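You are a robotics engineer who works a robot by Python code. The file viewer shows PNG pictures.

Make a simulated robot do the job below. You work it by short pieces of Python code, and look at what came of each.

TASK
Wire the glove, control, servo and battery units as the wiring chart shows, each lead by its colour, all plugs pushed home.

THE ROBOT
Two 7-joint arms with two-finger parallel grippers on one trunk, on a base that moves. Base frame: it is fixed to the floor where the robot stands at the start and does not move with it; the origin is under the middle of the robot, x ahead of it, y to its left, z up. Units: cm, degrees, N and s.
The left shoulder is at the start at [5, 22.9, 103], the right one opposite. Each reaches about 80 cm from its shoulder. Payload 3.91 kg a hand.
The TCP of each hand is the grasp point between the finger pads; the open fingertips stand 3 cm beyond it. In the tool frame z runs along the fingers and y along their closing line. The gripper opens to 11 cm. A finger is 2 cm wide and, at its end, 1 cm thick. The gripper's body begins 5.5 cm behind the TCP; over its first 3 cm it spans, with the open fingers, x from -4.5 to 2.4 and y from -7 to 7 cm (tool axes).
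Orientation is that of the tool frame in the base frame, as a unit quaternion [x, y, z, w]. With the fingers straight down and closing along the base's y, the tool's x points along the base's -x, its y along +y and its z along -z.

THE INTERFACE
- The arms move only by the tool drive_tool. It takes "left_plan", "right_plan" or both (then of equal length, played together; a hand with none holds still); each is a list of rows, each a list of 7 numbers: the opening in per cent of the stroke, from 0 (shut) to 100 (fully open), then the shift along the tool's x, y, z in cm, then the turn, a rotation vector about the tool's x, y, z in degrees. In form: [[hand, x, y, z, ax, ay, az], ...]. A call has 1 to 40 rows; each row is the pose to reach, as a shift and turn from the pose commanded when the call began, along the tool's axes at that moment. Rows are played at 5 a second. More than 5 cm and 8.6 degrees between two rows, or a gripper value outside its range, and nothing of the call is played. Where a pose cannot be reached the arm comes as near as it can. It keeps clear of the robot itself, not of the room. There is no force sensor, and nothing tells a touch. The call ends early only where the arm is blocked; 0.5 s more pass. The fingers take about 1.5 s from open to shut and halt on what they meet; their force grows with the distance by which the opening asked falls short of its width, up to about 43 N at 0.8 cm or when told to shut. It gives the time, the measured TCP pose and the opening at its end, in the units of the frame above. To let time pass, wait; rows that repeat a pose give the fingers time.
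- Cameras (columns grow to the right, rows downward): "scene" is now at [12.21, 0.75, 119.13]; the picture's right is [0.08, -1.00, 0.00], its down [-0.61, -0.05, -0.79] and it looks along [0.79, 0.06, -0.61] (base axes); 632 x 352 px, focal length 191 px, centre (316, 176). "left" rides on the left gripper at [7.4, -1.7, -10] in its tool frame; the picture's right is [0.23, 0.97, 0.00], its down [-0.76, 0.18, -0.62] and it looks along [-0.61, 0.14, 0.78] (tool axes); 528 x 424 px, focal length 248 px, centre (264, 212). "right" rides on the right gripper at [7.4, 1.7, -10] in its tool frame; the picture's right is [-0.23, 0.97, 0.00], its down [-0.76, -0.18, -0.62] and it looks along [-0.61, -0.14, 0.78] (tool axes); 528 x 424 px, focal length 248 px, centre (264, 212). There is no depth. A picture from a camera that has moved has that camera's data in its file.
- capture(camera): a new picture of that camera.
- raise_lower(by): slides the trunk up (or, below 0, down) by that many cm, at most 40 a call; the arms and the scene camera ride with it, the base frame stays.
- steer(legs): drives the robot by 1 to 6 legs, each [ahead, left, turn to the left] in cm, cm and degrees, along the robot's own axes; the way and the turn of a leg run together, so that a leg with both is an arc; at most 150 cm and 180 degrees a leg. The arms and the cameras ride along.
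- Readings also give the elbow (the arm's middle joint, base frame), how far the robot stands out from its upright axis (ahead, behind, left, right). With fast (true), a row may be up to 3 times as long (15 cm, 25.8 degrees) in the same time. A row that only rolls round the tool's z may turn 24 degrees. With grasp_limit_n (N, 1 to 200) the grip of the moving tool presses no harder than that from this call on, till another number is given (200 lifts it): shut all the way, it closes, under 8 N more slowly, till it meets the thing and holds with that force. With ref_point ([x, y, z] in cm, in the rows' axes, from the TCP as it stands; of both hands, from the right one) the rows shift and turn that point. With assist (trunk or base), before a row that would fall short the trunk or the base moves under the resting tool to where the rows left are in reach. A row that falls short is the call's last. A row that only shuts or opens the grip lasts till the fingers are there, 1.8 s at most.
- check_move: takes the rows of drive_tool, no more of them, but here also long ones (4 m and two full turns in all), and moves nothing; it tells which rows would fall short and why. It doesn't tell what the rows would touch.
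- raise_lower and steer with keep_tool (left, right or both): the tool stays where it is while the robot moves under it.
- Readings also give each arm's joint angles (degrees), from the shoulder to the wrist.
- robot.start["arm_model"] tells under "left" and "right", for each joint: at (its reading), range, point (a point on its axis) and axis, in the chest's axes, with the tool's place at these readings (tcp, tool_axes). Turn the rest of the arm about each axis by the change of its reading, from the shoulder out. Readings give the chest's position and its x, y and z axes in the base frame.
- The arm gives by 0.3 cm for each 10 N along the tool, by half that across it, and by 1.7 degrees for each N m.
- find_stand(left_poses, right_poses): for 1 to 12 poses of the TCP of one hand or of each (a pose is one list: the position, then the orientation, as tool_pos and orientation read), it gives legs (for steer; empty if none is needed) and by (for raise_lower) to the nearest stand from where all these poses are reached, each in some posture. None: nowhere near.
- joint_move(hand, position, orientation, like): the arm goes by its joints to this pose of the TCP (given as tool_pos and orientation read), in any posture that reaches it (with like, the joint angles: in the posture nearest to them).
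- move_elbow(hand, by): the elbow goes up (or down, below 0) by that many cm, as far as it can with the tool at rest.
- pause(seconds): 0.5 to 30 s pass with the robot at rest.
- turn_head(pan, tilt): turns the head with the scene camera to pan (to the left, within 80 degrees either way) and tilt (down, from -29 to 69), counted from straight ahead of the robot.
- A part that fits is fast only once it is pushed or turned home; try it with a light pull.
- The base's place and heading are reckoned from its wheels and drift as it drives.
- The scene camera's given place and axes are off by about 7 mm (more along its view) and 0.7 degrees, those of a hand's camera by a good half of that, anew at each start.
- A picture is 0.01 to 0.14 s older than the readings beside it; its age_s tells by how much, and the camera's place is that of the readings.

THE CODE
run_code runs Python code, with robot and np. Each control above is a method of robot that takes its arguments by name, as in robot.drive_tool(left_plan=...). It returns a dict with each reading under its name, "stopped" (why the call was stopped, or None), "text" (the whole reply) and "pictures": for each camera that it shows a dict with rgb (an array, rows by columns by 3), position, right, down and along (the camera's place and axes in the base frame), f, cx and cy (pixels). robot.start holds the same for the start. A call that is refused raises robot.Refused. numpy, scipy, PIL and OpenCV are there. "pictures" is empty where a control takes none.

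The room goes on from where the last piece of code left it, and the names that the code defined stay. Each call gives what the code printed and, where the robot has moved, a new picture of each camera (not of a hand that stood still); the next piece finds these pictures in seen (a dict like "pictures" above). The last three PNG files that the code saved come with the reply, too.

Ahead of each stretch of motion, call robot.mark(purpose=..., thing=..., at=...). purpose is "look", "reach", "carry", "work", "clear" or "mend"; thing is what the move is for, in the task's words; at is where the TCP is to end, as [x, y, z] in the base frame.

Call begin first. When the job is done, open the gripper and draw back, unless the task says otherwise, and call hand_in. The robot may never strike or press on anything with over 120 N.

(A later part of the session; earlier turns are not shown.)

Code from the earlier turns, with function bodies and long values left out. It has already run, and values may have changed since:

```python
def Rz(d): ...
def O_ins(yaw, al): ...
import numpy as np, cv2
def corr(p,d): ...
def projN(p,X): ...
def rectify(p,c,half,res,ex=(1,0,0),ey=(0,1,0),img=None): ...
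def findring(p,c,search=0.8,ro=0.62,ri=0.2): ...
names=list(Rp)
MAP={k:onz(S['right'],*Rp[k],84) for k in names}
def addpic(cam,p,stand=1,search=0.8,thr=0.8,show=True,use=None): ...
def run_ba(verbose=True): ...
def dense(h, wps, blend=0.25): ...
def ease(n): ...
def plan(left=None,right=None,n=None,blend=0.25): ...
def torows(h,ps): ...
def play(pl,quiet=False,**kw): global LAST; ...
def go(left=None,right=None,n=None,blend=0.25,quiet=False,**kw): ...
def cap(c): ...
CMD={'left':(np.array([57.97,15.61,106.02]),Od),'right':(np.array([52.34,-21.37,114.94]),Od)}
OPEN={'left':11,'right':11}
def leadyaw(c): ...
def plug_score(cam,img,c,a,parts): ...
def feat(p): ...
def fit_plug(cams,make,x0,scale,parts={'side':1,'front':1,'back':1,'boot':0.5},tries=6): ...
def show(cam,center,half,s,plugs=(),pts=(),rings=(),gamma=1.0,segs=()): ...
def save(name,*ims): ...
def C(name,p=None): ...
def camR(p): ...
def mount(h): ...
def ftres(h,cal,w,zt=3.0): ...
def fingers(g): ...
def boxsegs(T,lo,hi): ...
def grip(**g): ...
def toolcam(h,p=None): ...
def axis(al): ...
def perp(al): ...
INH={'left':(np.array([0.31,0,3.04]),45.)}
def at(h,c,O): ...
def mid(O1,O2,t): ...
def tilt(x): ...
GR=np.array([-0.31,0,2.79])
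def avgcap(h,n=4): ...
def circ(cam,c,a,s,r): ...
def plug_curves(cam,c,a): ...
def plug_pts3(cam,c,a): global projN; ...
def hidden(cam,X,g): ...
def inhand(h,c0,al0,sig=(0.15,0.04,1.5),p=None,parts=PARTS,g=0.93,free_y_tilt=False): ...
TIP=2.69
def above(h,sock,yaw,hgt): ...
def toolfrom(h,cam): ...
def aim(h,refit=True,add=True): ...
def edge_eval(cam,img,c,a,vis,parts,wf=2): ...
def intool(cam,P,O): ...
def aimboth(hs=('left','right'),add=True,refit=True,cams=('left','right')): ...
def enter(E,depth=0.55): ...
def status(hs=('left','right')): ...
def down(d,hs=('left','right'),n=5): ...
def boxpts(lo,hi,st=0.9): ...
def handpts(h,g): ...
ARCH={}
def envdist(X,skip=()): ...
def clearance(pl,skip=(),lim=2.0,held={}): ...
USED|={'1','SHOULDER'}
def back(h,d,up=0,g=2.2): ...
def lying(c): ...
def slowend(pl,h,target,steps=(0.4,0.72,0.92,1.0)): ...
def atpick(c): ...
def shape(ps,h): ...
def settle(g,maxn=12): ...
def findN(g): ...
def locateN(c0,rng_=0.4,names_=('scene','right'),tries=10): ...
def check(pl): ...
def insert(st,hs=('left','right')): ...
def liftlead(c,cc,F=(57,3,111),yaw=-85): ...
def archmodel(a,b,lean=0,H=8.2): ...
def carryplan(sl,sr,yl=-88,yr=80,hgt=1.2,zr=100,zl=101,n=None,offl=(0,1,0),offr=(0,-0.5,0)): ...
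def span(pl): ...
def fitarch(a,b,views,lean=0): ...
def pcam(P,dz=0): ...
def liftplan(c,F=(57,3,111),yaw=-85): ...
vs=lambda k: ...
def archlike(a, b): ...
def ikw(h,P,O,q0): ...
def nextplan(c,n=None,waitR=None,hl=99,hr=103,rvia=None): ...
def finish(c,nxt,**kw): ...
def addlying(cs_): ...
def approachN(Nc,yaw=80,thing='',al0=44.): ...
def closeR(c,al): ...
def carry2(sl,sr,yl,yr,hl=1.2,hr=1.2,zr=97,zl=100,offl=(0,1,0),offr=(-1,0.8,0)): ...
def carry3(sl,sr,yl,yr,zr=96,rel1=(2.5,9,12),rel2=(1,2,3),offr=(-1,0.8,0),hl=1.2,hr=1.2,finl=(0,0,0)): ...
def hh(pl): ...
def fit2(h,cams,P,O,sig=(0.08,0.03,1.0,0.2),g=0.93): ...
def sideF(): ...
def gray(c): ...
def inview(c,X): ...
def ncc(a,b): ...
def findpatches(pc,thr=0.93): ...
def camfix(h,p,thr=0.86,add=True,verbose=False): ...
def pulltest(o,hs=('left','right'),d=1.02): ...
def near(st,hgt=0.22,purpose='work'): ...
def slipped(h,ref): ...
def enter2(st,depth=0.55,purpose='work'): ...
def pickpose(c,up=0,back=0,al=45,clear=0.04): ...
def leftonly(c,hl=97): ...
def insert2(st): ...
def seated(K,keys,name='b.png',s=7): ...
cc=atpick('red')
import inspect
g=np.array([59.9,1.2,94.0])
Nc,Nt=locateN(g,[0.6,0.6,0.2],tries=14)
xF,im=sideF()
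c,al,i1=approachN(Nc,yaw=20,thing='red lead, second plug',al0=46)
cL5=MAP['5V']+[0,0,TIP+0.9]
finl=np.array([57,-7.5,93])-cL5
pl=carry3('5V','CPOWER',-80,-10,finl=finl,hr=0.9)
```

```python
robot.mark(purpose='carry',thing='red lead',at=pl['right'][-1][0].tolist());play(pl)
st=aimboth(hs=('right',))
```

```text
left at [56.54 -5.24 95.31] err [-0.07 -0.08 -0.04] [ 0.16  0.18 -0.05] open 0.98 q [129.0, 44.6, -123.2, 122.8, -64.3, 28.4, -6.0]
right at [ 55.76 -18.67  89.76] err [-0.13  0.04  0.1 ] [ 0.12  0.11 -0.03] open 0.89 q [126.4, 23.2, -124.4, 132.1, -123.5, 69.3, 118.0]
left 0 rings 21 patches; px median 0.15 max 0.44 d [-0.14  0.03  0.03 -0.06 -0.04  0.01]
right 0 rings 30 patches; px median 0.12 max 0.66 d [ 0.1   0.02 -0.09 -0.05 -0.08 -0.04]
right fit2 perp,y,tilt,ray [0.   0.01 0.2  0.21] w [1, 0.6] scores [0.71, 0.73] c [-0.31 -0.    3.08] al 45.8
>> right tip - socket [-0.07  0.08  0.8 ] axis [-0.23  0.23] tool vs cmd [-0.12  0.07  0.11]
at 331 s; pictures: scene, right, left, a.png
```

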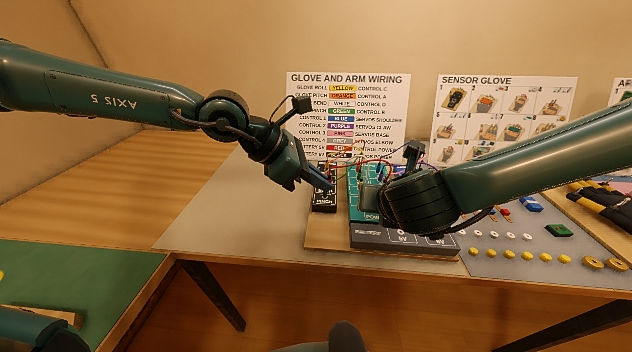

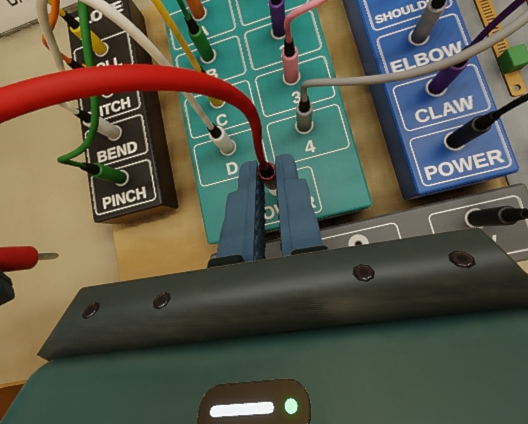

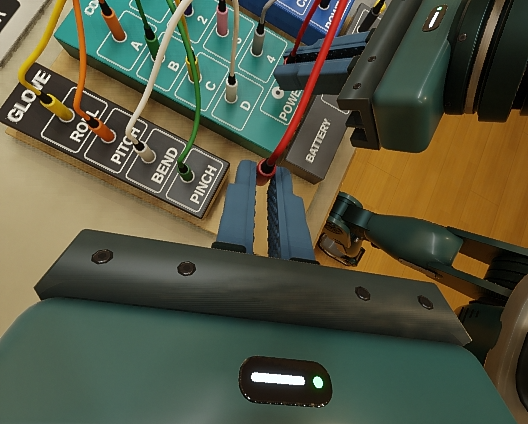

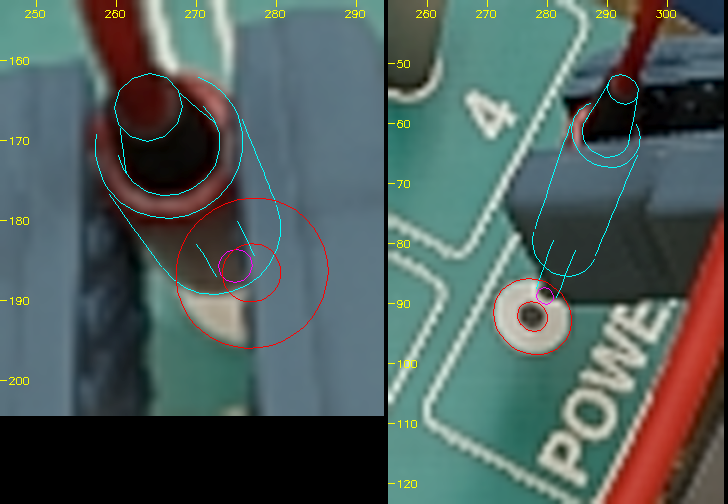

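```python
o=insert2(st)
```

```text
right at [ 55.92 -18.77  89.06] err [-0.04  0.02 -0.01] [ 0.12  0.11 -0.03] open 0.89 q [125.4, 23.1, -125.0, 132.0, -124.8, 69.2, 118.5]
left 0 rings 21 patches; px median 0.14 max 0.42 d [-0.13  0.03  0.02 -0.06 -0.05  0.02]
right 0 rings 27 patches; px median 0.14 max 0.69 d [ 0.04  0.01 -0.17  0.03 -0.16 -0.08]
>> right tip - socket [-0.01 -0.01  0.18] axis [-0.33  0.26] tool vs cmd [-0.11  0.05  0.08]
right at [ 55.93 -18.7   88.42] err [-0.04  0.08  0.08] [-0.04 -0.02  0.02] open 0.89 q [124.4, 22.8, -125.4, 132.0, -126.3, 69.6, 119.4]
left 0 rings 21 patches; px median 0.16 max 0.43 d [-0.08  0.06  0.04 -0.08 -0.03  0.05]
right 0 rings 26 patches; px median 0.14 max 0.72 d [ 0.01  0.03 -0.22  0.   -0.16 -0.1 ]
>> right tip - socket [ 0.02 -0.01 -0.38] tool vs cmd [-0.11  0.05  0.24]
right plug shift in hand, px (np.int64(0), np.int64(0)) ncc 1.0
right at [ 55.84 -18.75  87.39] err [-0.13  0.03  0.83] [-0.17 -0.74 -0.12] open 0.89 q [122.2, 22.1, -126.1, 132.0, -129.4, 70.9, 121.3]
left 0 rings 18 patches; px median 0.12 max 0.41 d [ 0.02 -0.01 -0.    0.01  0.04 -0.  ]
right 0 rings 21 patches; px median 0.14 max 0.77 d [-0.08 -0.01 -0.08 -0.01 -0.15 -0.16]
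>> right tip - socket [ 0.03 -0.   -1.4 ] tool vs cmd [-0.17  0.07  0.97]
right plug shift in hand, px (np.int64(0), np.int64(0)) ncc 0.99
slipped [np.False_]
at 335 s; pictures: scene, right, a.png
```

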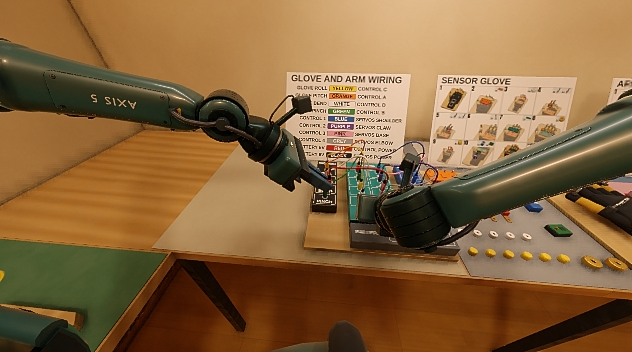

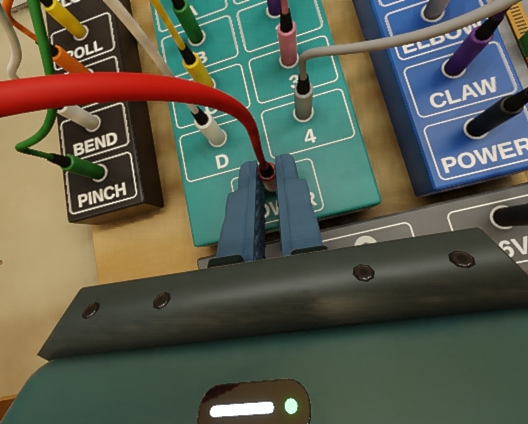

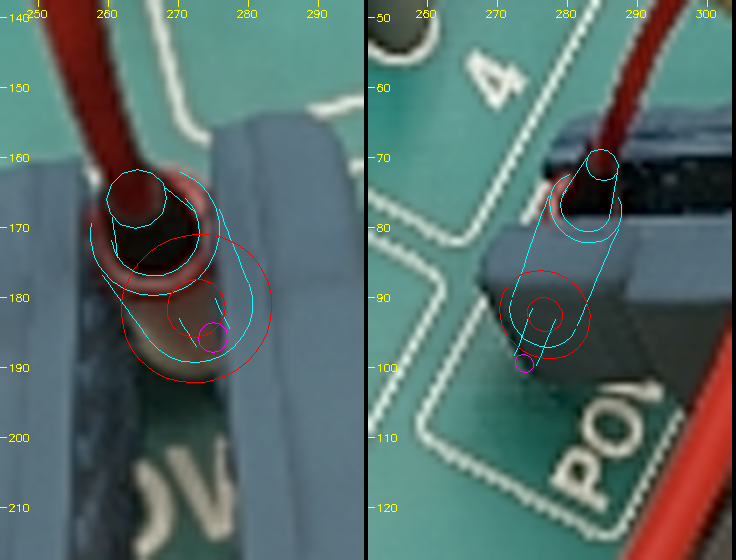

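```python
print(pulltest(o,('right',),1.08))
```

```text
right at [ 55.95 -18.78  87.54] err [-0.02 -0.   -0.1 ] [ 0.13  0.22 -0.04] open 0.89 q [123.1, 22.1, -126.4, 131.7, -127.9, 69.5, 120.7]
left 0 rings 18 patches; px median 0.15 max 0.44 d [-0.05 -0.05 -0.04  0.02  0.02  0.07]
right 0 rings 21 patches; px median 0.12 max 0.76 d [-0.06 -0.   -0.04  0.   -0.1  -0.07]
>> right tip - socket [ 0.02 -0.   -1.39] tool vs cmd [-0.09  0.05 -0.06]
True
at 336 s; pictures: scene, a.png
```

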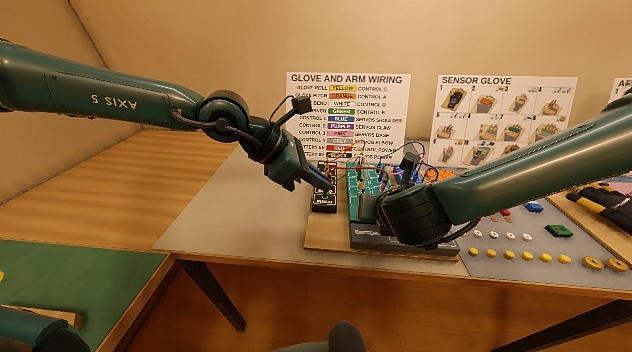

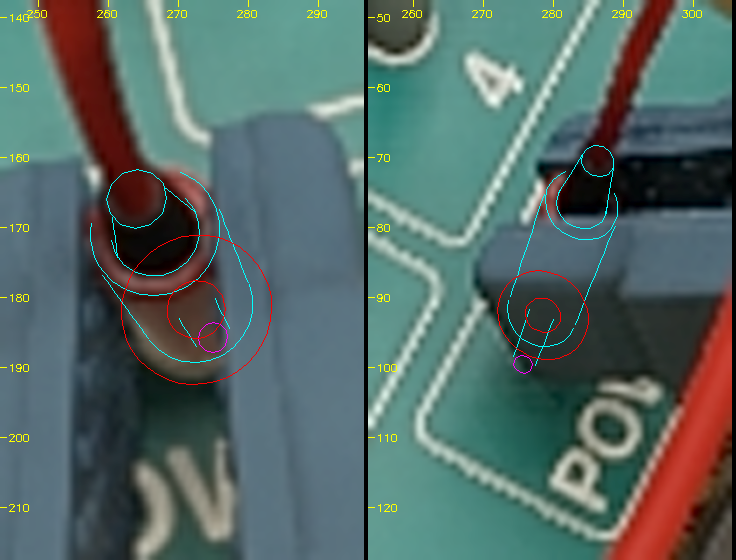

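```python
USED.add('CPOWER')
# black loop as a rough obstacle
a,b=MAP['6V']+[0,0,3.5],MAP['SPOWER']+[0,0,3.5];t=np.linspace(0,np.pi,40)
ARCH['black']=np.array([a+(b-a)*(1-np.cos(s))/2+np.sin(s)*np.array([-1.5,-7,6.6]) for s in t])
def mk(yl,PRend,yr):
    PL_,OL=above('left','5V',yl,0.9);P0,O0=CMD['left'];P1,O1=CMD['right']
    ORe=O_ins(yr,45);b5=back('right',4.5,up=0.7)
    wr=[(b5[0],b5[1],2.2,3),(np.array([51.5,-22.5,98.]),mid(O1,ORe,0.4),2.2,4),(np.array([51,-28.5,101.]),mid(O1,ORe,0.8),2.2,3),(np.array(PRend,float),ORe,2.2,3),(np.array(PRend,float),ORe,2.2,2.5)]
    c0=P0+O0@INH['left'][0];Om=mid(O0,OL,0.5)
    wl=[(at('left',c0+[-0.6,-0.3,0],O0),O0,0,3),(at('left',[53.5,-12,93],Om),Om,0,4),(at('left',[52,-18.5,91.8],OL),OL,0,3),(PL_+[0,0,2],OL,0,3),(PL_,OL,0,2.5)]
    return plan(left=wl,right=wr,blend=0.5)
sav=OPEN['right'];OPEN['right']=2.2
for yl in (-75,-68):
    pl=mk(yl,(51,-33,102),50)
    clearance(pl,held=['left'],lim=3);hh(pl);check(pl)
OPEN['right']=sav
```

```text
left 18 rows; plug-units 0.9@17, finger-units 2.8@17
right 18 rows; finger-plugCPOWER 0.5@0, finger-units 1.5@0, finger-plugD 2.9@0
hand-hand 4.9@0
hand gaps [ 4.9  4.9  5.4  6.3  7.1  7.8  8.   8.   8.2  8.5  8.9  9.1  9.5  9.9 10.3 10.3 10.1 10. ]
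every row is in reach
left 18 rows; plug-units 0.9@17, finger-units 2.8@17
right 18 rows; finger-plugCPOWER 0.5@0, finger-units 1.5@0, finger-plugD 2.9@0
hand-hand 4.9@0
hand gaps [ 4.9  4.9  5.4  6.3  7.1  7.8  8.   8.   8.1  8.3  8.8  9.   9.4  9.9 10.3 10.3 10.1 10. ]
every row is in reach
at 336 s; pictures: scene
```

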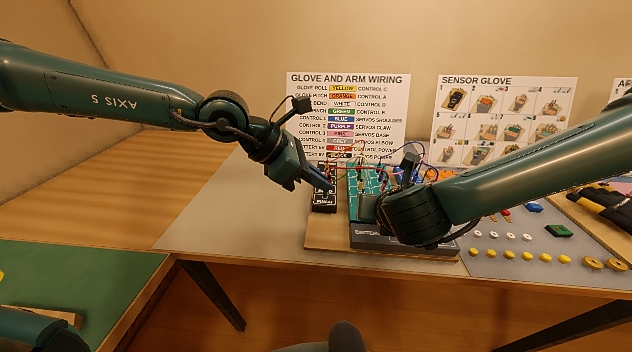

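```python
robot.mark(purpose='clear',thing='red lead, control POWER plug',at=[50,-35,102])
grip(right=2.2)
pl=mk(-73,(50,-35,102),55);clearance(pl,held=['left'],lim=3);hh(pl)
if check(pl):
    robot.mark(purpose='carry',thing='red lead, plug for battery 5V',at=pl['left'][-1][0].tolist());play(pl)
    st=aimboth(hs=('left',))
```

```text
right open 2.16 None
left 18 rows; plug-units 0.9@17, finger-units 2.8@17
right 18 rows; finger-plugCPOWER 0.5@0, finger-units 1.5@0, finger-plugD 2.9@0
hand-hand 4.9@0
hand gaps [ 4.9  4.9  5.5  6.4  7.3  7.9  8.1  8.1  8.2  8.4  8.9  9.3 10.1 11.  11.8 12.2 12.1 12. ]
every row is in reach
left at [ 51.25 -20.62  89.59] err [-0.12  0.01  0.06] [ 0.02 -0.02 -0.26] open 0.98 q [123.0, 9.5, -120.8, 116.6, -120.9, 24.2, 71.7]
right at [ 49.99 -34.98 101.91] err [-0.01  0.02 -0.09] [ 0.19 -0.23 -0.07] open 2.16 q [136.6, 81.6, -115.7, 117.7, -52.9, 65.0, -30.3]
left 0 rings 23 patches; px median 0.10 max 0.62 d [-0.13 -0.01  0.11 -0.04  0.04 -0.01]
right 0 rings 37 patches; px median 0.13 max 0.69 d [ 0.11  0.01 -0.07  0.08 -0.03  0.02]
left fit2 perp,y,tilt,ray [ 0.02  0.01  0.34 -0.09] w [1, 0.6] scores [0.82, 0.76] c [0.28 0.02 3.06] al 45.3
>> left tip - socket [-0.01  0.15  1.01] axis [-0.07  0.4 ] tool vs cmd [-0.    0.12  0.03]
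at 341 s; pictures: scene, right, left, a.png
```

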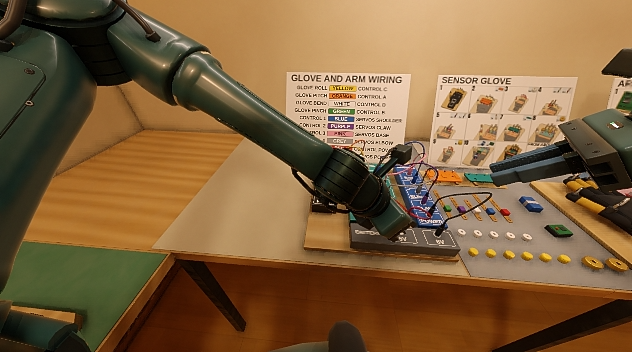

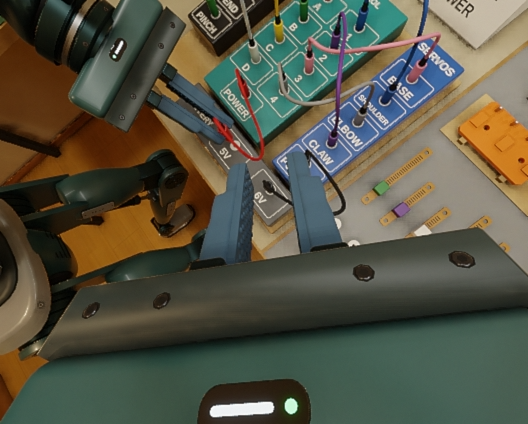

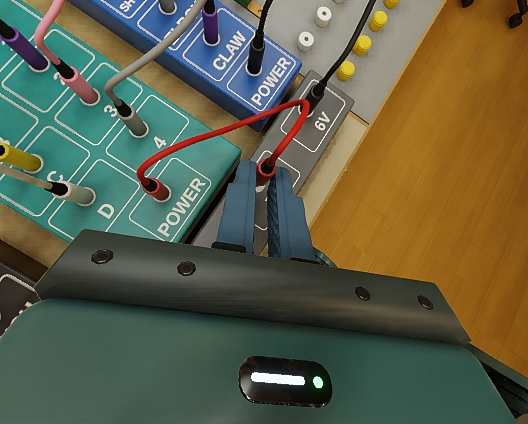

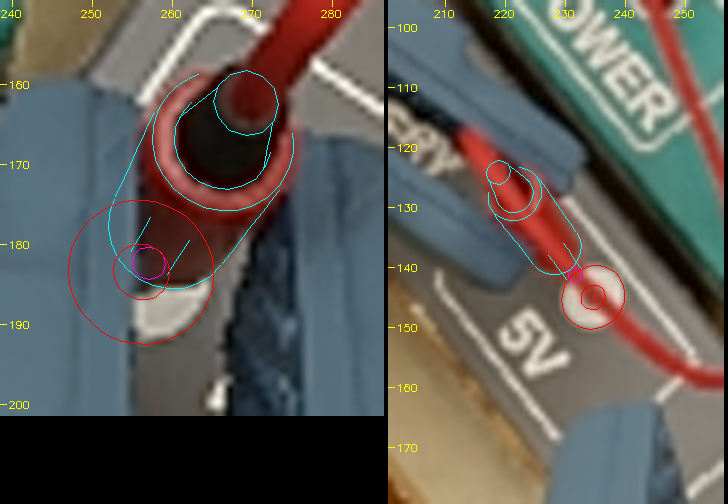

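```python
o=insert2(st)
```

```text
left at [ 51.38 -20.88  88.73] err [ 0.   -0.1  -0.01] [ 0.03  0.08 -0.05] open 0.98 q [121.0, 9.4, -120.5, 116.2, -122.9, 25.1, 72.3]
left 0 rings 21 patches; px median 0.12 max 0.69 d [-0.12  0.09 -0.11 -0.03  0.01 -0.02]
right 0 rings 36 patches; px median 0.15 max 0.62 d [ 0.1   0.   -0.06  0.07 -0.02  0.03]
>> left tip - socket [0.05 0.01 0.18] axis [-0.15  0.42] tool vs cmd [ 0.05  0.13 -0.01]
left at [ 51.33 -20.86  88.08] err [ 0.   -0.07  0.08] [-0.12 -0.13 -0.06] open 0.98 q [119.2, 9.6, -120.1, 116.3, -125.0, 26.2, 72.9]
left 0 rings 19 patches; px median 0.12 max 0.71 d [-0.12  0.03 -0.08  0.04 -0.02 -0.1 ]
right 0 rings 35 patches; px median 0.15 max 0.61 d [ 0.11  0.01 -0.05  0.08 -0.02  0.02]
>> left tip - socket [-0.   -0.02 -0.43] tool vs cmd [0.04 0.12 0.11]
left plug shift in hand, px (np.int64(0), np.int64(0)) ncc 0.99
left at [ 51.3  -20.68  87.08] err [-0.03  0.11  0.86] [-0.87 -0.53 -0.11] open 0.98 q [116.4, 10.2, -119.9, 116.5, -130.2, 27.4, 75.3]
left 0 rings 18 patches; px median 0.12 max 0.74 d [-0.06  0.05 -0.12 -0.02  0.01 -0.02]
right 0 rings 35 patches; px median 0.16 max 0.71 d [ 0.06  0.04  0.04 -0.03 -0.11  0.03]
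>> left tip - socket [ 0.02 -0.04 -1.44] tool vs cmd [0.02 0.17 0.83]
left plug shift in hand, px (np.int64(0), np.int64(0)) ncc 0.99
slipped [np.False_]
at 345 s; pictures: scene, left, a.png
```

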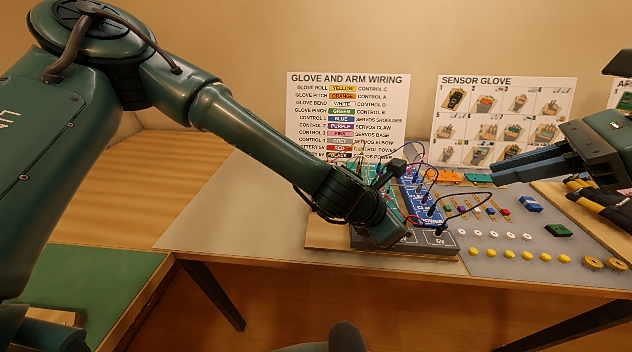

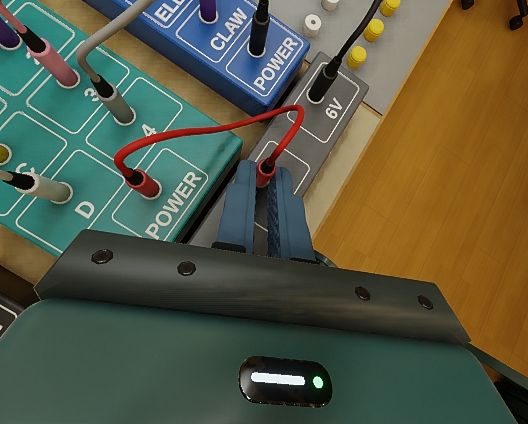

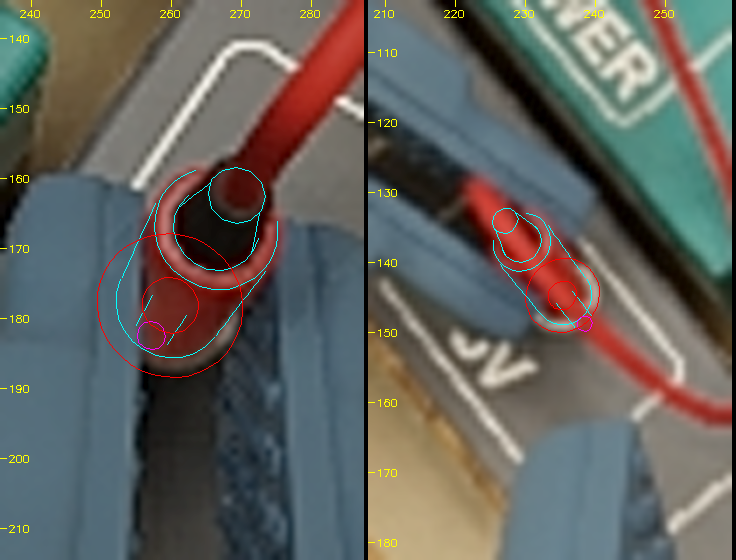

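```python
ok=pulltest(o,('left',),1.0);print(ok)
USED.add('5V')
K=camfix('left',avgcap('left',3),add=False)[0]
seated(K,['CPOWER','D','4','3','6V','SPOWER'],name='b.png',s=4)
```

```text
left at [ 51.35 -20.81  87.09] err [ 0.02 -0.02 -0.13] [-0.12 -0.13 -0.06] open 0.98 q [117.8, 9.4, -120.4, 116.1, -127.3, 26.7, 74.1]
left 0 rings 17 patches; px median 0.09 max 0.69 d [-0.03 -0.07 -0.02  0.08 -0.03 -0.06]
right 0 rings 34 patches; px median 0.14 max 0.57 d [ 0.02  0.07 -0.09  0.01  0.01  0.01]
>> left tip - socket [ 0.01 -0.02 -1.43] tool vs cmd [ 0.06  0.12 -0.11]
True
left 0 rings 17 patches; px median 0.09 max 0.69 d [-0.03 -0.07 -0.02  0.08 -0.03 -0.06]
CPOWER height over home 0.08 score 0.86
D height over home 0.02 score 0.71
4 height over home -0.01 score 0.70
3 height over home 0.01 score 0.81
6V height over home 0.00 score 0.67
SPOWER height over home -0.03 score 0.69
at 346 s; pictures: scene, a.png, b.png
```

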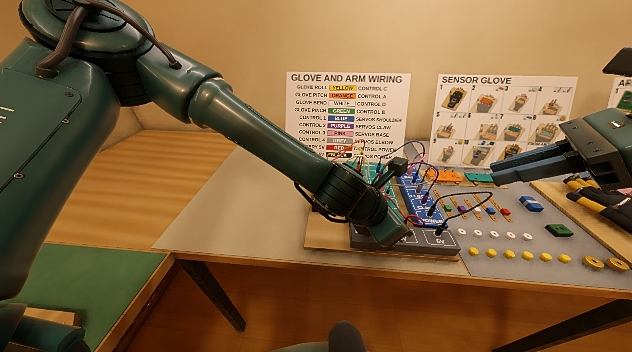

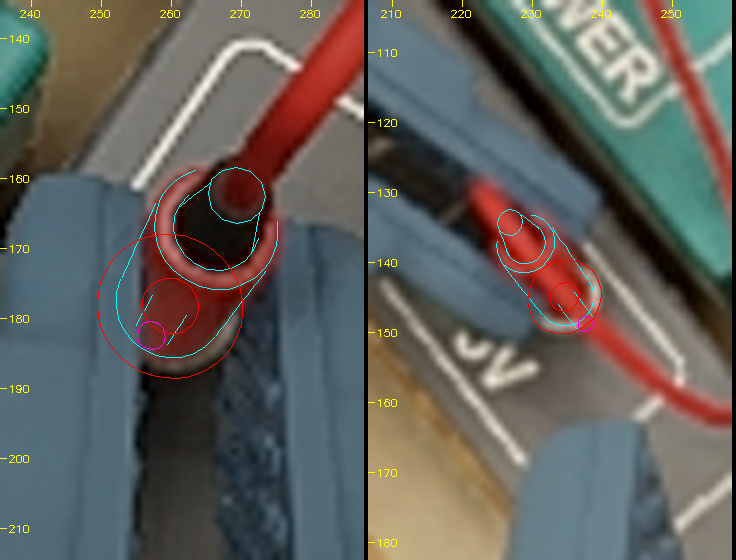

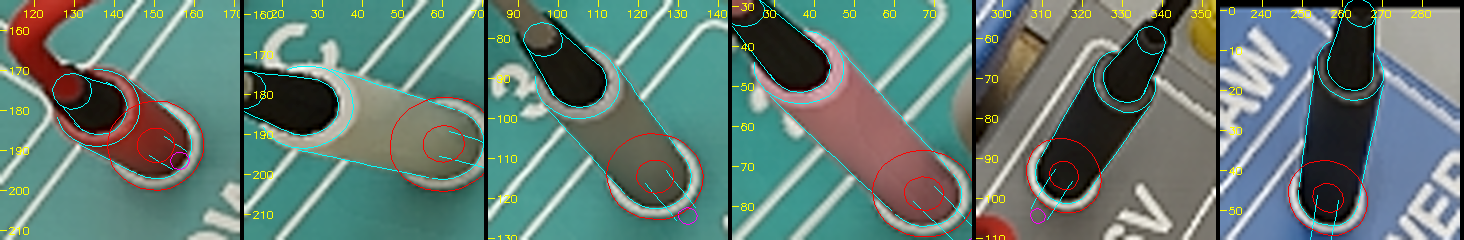

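```python
robot.mark(purpose='clear',thing='red lead, battery 5V plug',at=[55,-3,103])
grip(left=2.2)
P0,O0=CMD['left'];b=back('left',5,up=0.5)
Oe=O_ins(-62,45)
wl=[(b[0],b[1],2.2,3),(np.array([51.5,-11,98.]),mid(O0,Oe,0.5),4.5,3),(np.array([55,-3,103.]),Oe,8,3.5)]
P1,O1=CMD['right']
wr=[(P1+[0,-0.5,0.5],O1,3,3),(P1+[0,-2,1.5],O1,5.5,3),(P1+[0,-4,3],O1,8,3.5)]
pl=plan(left=wl,right=wr,blend=0.5);clearance(pl,lim=3);hh(pl)
if check(pl): play(pl)
```

```text
left open 2.14 None
left 12 rows; finger-plug5V 0.5@0, finger-units 1.0@0
right 12 rows; 
hand-hand 11.9@0
hand gaps [12.2 13.2 14.7 15.8 17.  18.4 20.1 22.1 24.5 27.  29.  30.1]
every row is in reach
left at [ 54.89  -2.98 102.97] err [-0.11  0.02 -0.03] [-0.24 -0.02 -0.11] open 8.04 q [146.9, 46.6, -123.4, 129.1, -72.2, 35.7, 25.9]
right at [ 49.98 -39.04 105.11] err [-0.02 -0.04  0.11] [0.03 0.21 0.09] open 7.95 q [138.6, 81.6, -113.4, 109.3, -49.3, 73.9, -34.7]
at 350 s; pictures: scene, right, left
```

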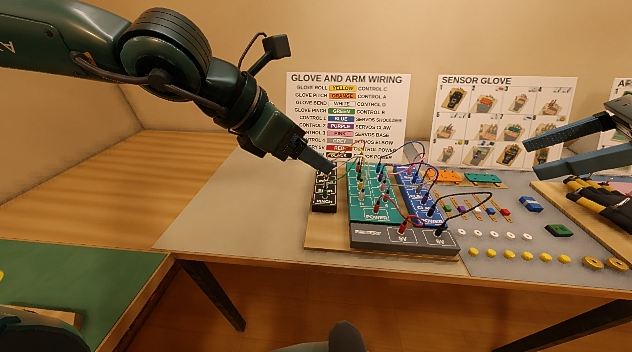

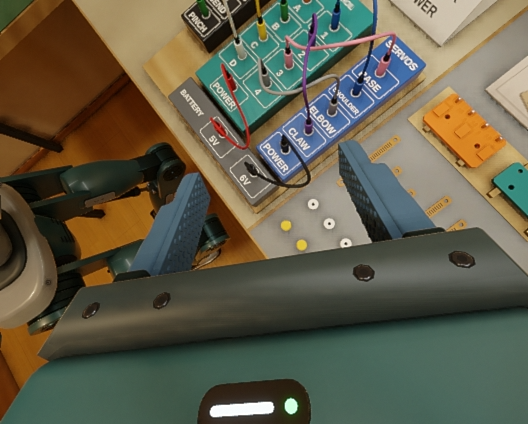

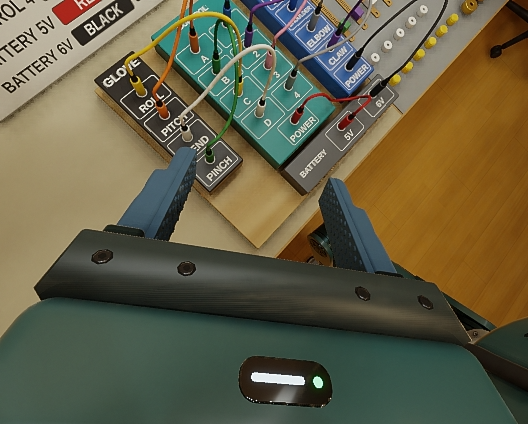

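```python
from PIL import Image
KL=camfix('left',avgcap('left',4),add=False)[0];KR=camfix('right',avgcap('right',4),add=False)[0]
def seat(K,k):
    cw=MAP[k]+[0,0,1.29];H,Wd=K['rgb'].shape[:2]
    uv=np.array([projN(K,cw+[0,0,z]) for z in(-1.3,1.6)])
    if not((uv>5).all() and (uv[:,0]<Wd-5).all() and (uv[:,1]<H-5).all()): return None
    x,s=fit_plug([K],lambda x:(cw+[0,0,x[0]],[0,0,-1]),[0],[0.3],parts={'front':1,'back2':1,'bootbase':1},tries=4)
    return round(float(x[0]),2),round(float(s),2)
for k in names: print(k,'L',seat(KL,k),'R',seat(KR,k))
def crop(K,box,s,name):
    im=Image.fromarray(np.clip(255*(np.asarray(K['rgb'],float)/255)**0.8,0,255).astype(np.uint8)).crop(box);im.resize((im.width*s,im.height*s),Image.LANCZOS).save(name)
crop(KL,(85,0,410,200),4,'a.png');crop(KR,(160,0,430,210),4,'b.png')
crop(avgcap('scene',4),(280,65,500,265),6,'c.png')
```

```text
left 0 rings 37 patches; px median 0.10 max 0.36 d [-0.03  0.09 -0.06  0.02  0.04 -0.03]
right 0 rings 43 patches; px median 0.10 max 0.87 d [ 0.04  0.1  -0.06 -0.04  0.04 -0.04]
6V L (0.06, 0.68) R (0.19, 0.53)
5V L (0.14, 0.76) R (0.08, 0.69)
SPOWER L (0.04, 0.74) R (0.28, 0.63)
CLAW L (-0.03, 0.65) R (0.22, 0.72)
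ELBOW L (0.04, 0.74) R (0.1, 0.72)
SHOULDER L None R (0.09, 0.69)
BASE L None R (0.05, 0.78)
CPOWER L (0.04, 0.83) R (0.11, 0.79)
4 L (0.09, 0.75) R (0.09, 0.69)
3 L (-0.03, 0.56) R (0.05, 0.8)
2 L (0.09, 0.8) R (0.02, 0.6)
1 L None R (0.06, 0.77)
D L (0.07, 0.68) R (-0.03, 0.57)
C L (0.07, 0.68) R (0.01, 0.79)
B L (0.08, 0.75) R None
A L (0.04, 0.87) R None
PINCH L (0.25, 0.64) R None
BEND L (0.18, 0.58) R None
PITCH L (0.08, 0.73) R None
ROLL L (0.1, 0.78) R None
at 350 s; pictures: a.png, b.png, c.png
```

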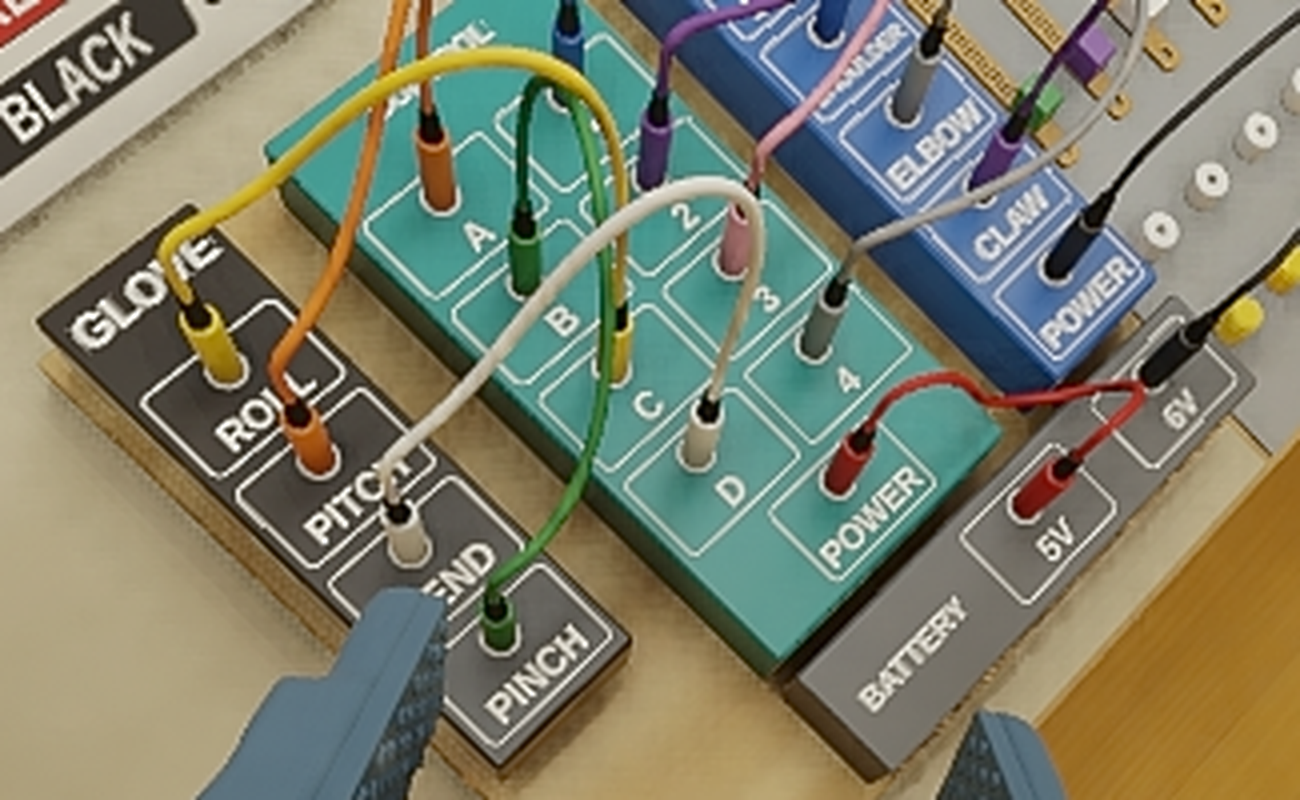

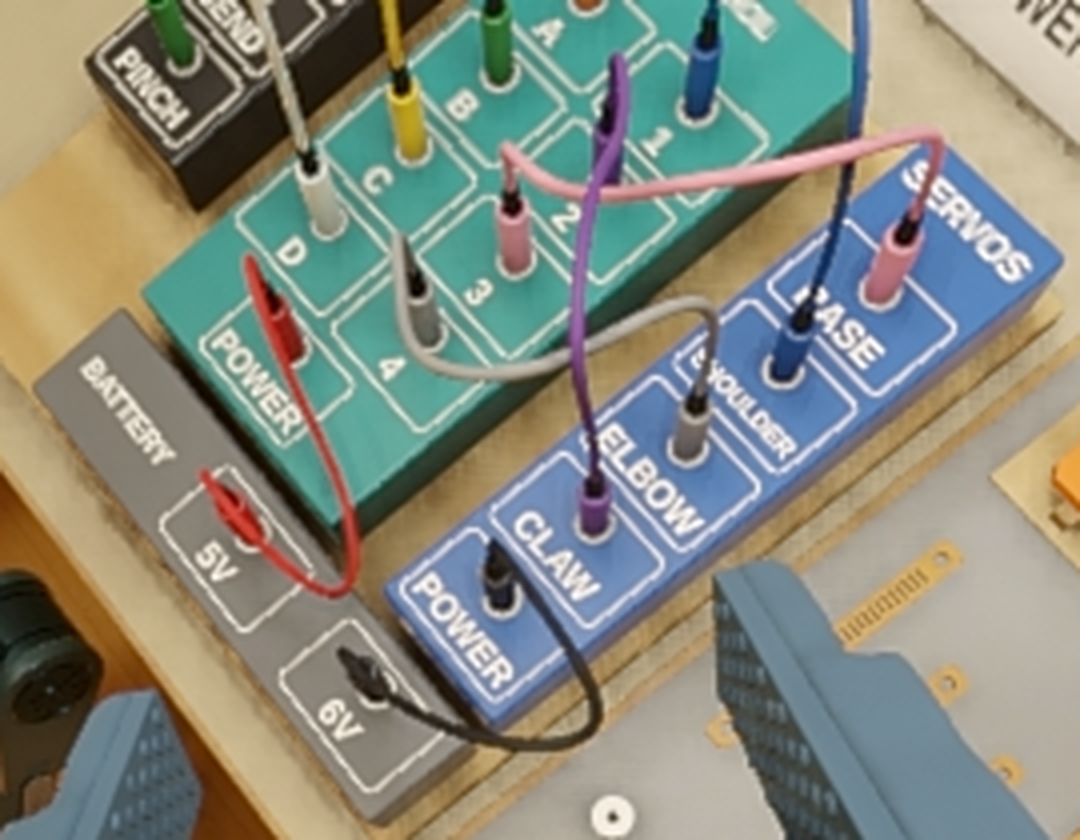

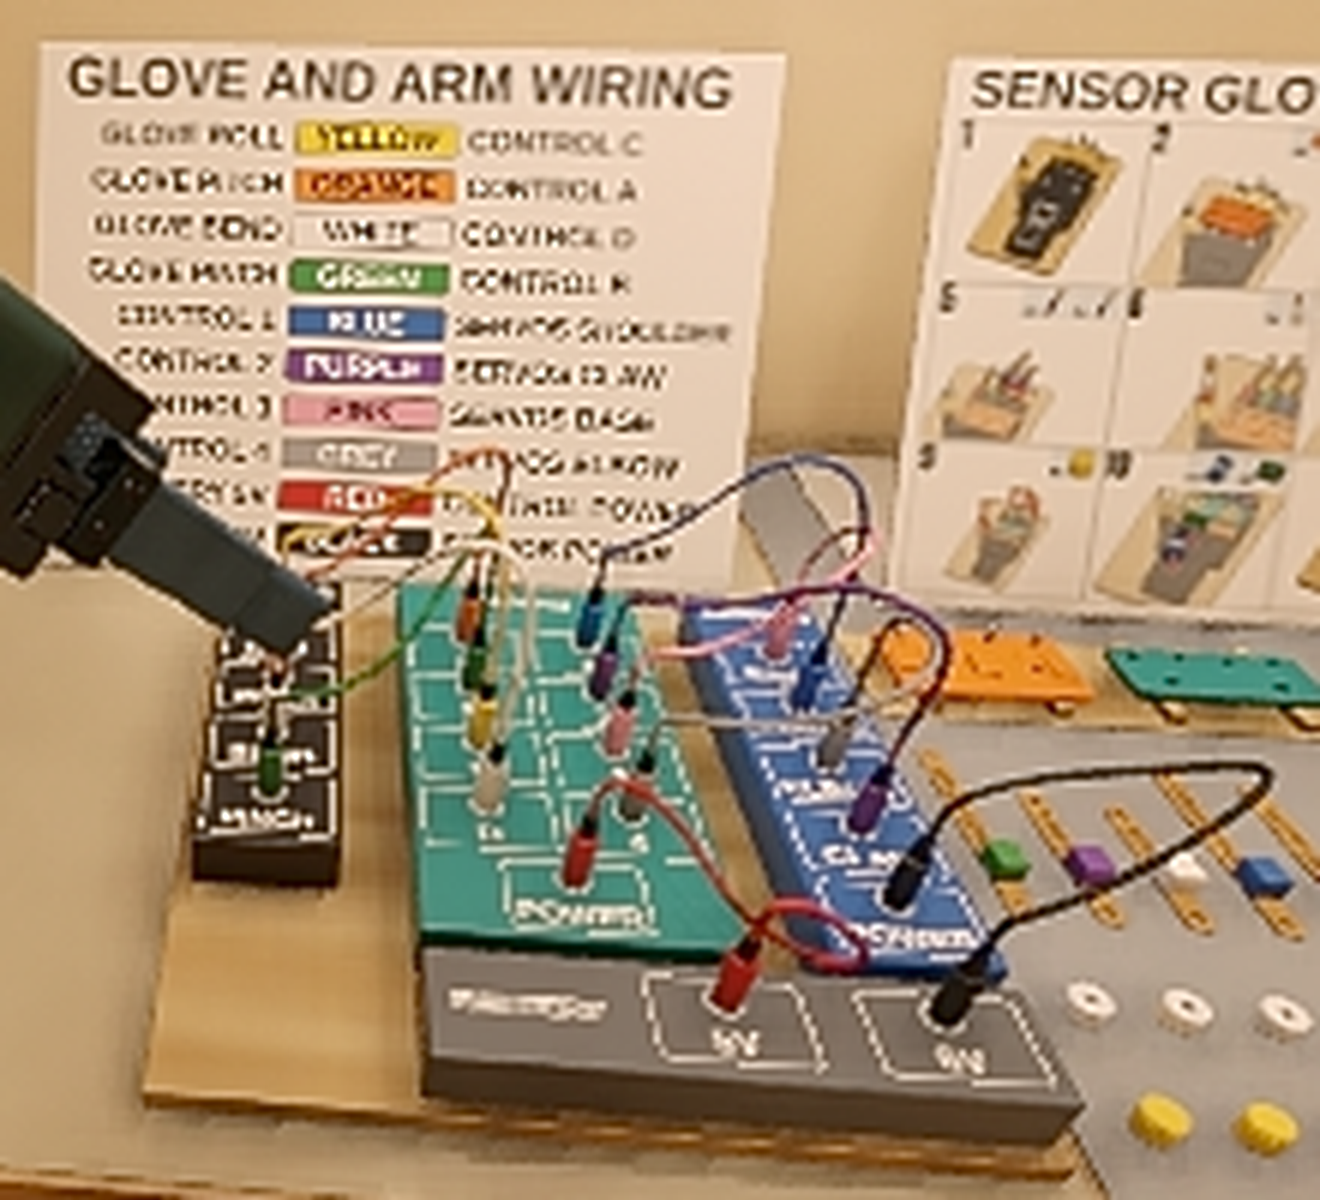

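```python
KS=C('scene',avgcap('scene',6))
ims=[]
for K,k,sz,s in[(KR,'PINCH',(14,14),14),(KR,'CPOWER',(14,14),14),(KR,'B',(14,14),14),(KL,'PINCH',(14,14),14)]:
    cw=MAP[k]+[0,0,1.29]
    try:
        x,sc=fit_plug([K],lambda x:(cw+[0,0,x[0]],[0,0,-1]),[0],[0.3],parts={'front':1},tries=4);print(k,x,sc)
    except Exception as e: print(k,e)
    u=projN(K,MAP[k]+[0,0,0.6]);u[1]=max(u[1],14.5)
    ims.append(show(K,u,sz,s,[(cw,[0,0,-1])],rings=[MAP[k]],gamma=0.7))
save('a.png',*ims)
ims=[]
for k in ['PINCH','CPOWER','5V','6V','SPOWER','CLAW']:
    cw=MAP[k]+[0,0,1.29];x,sc=fit_plug([KS],lambda x:(cw+[0,0,x[0]]+x[1]*KS['right'],[0,0,-1]),[0,0],[0.3,0.15],parts={'front':1,'back2':1,'bootbase':1,'side':1},tries=5);print('scene',k,x,round(sc,2))
    ims.append(show(KS,projN(KS,cw),(8,11),16,[(cw,[0,0,-1])],rings=[MAP[k]],gamma=0.7))
save('b.png',*ims)
```

```text
PINCH [0.13] 0.7254163026809692
CPOWER [0.15] 0.812961220741272
B [0.11] 0.795984148979187
PINCH [0.29] 0.8124793767929077
scene PINCH [ 0.25 -0.03] 0.61
scene CPOWER [ 0.15 -0.05] 0.88
scene 5V [ 0.12 -0.03] 0.79
scene 6V [0.03 0.05] 0.58
scene SPOWER [ 0.09 -0.  ] 0.75
scene CLAW [ 0.12 -0.03] 0.72
at 350 s; pictures: a.png, b.png
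```

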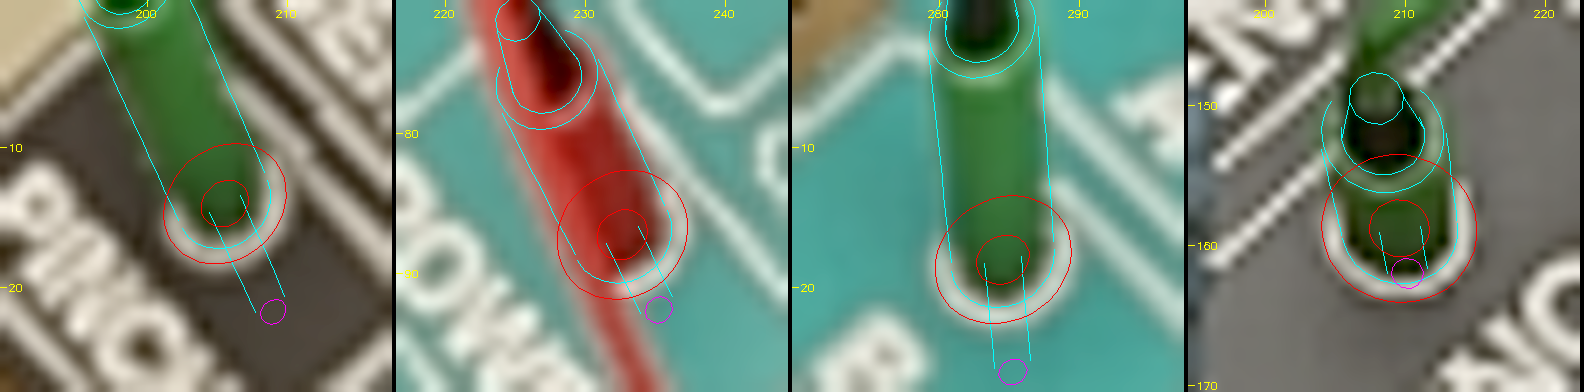

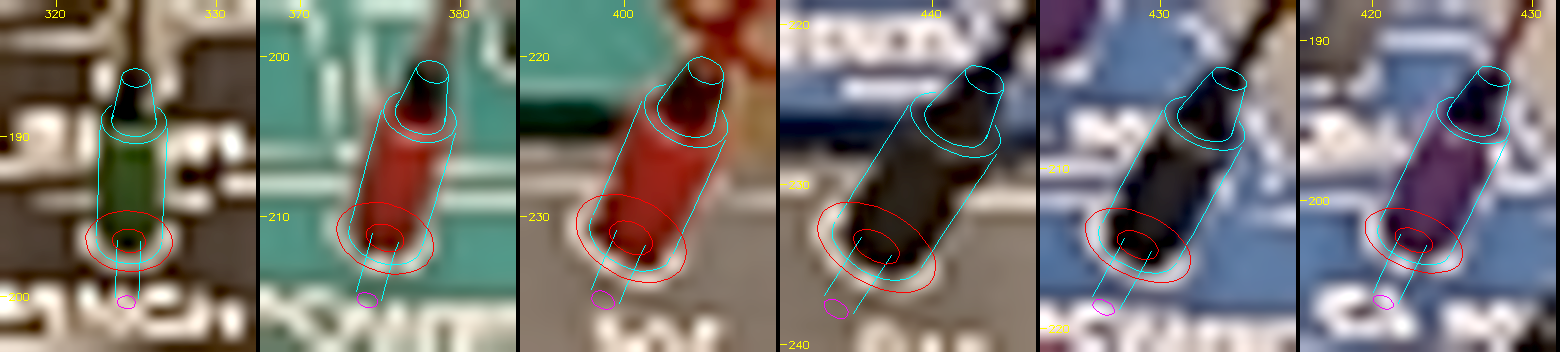

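Request:
hand_in()

```text
Handed in.
```

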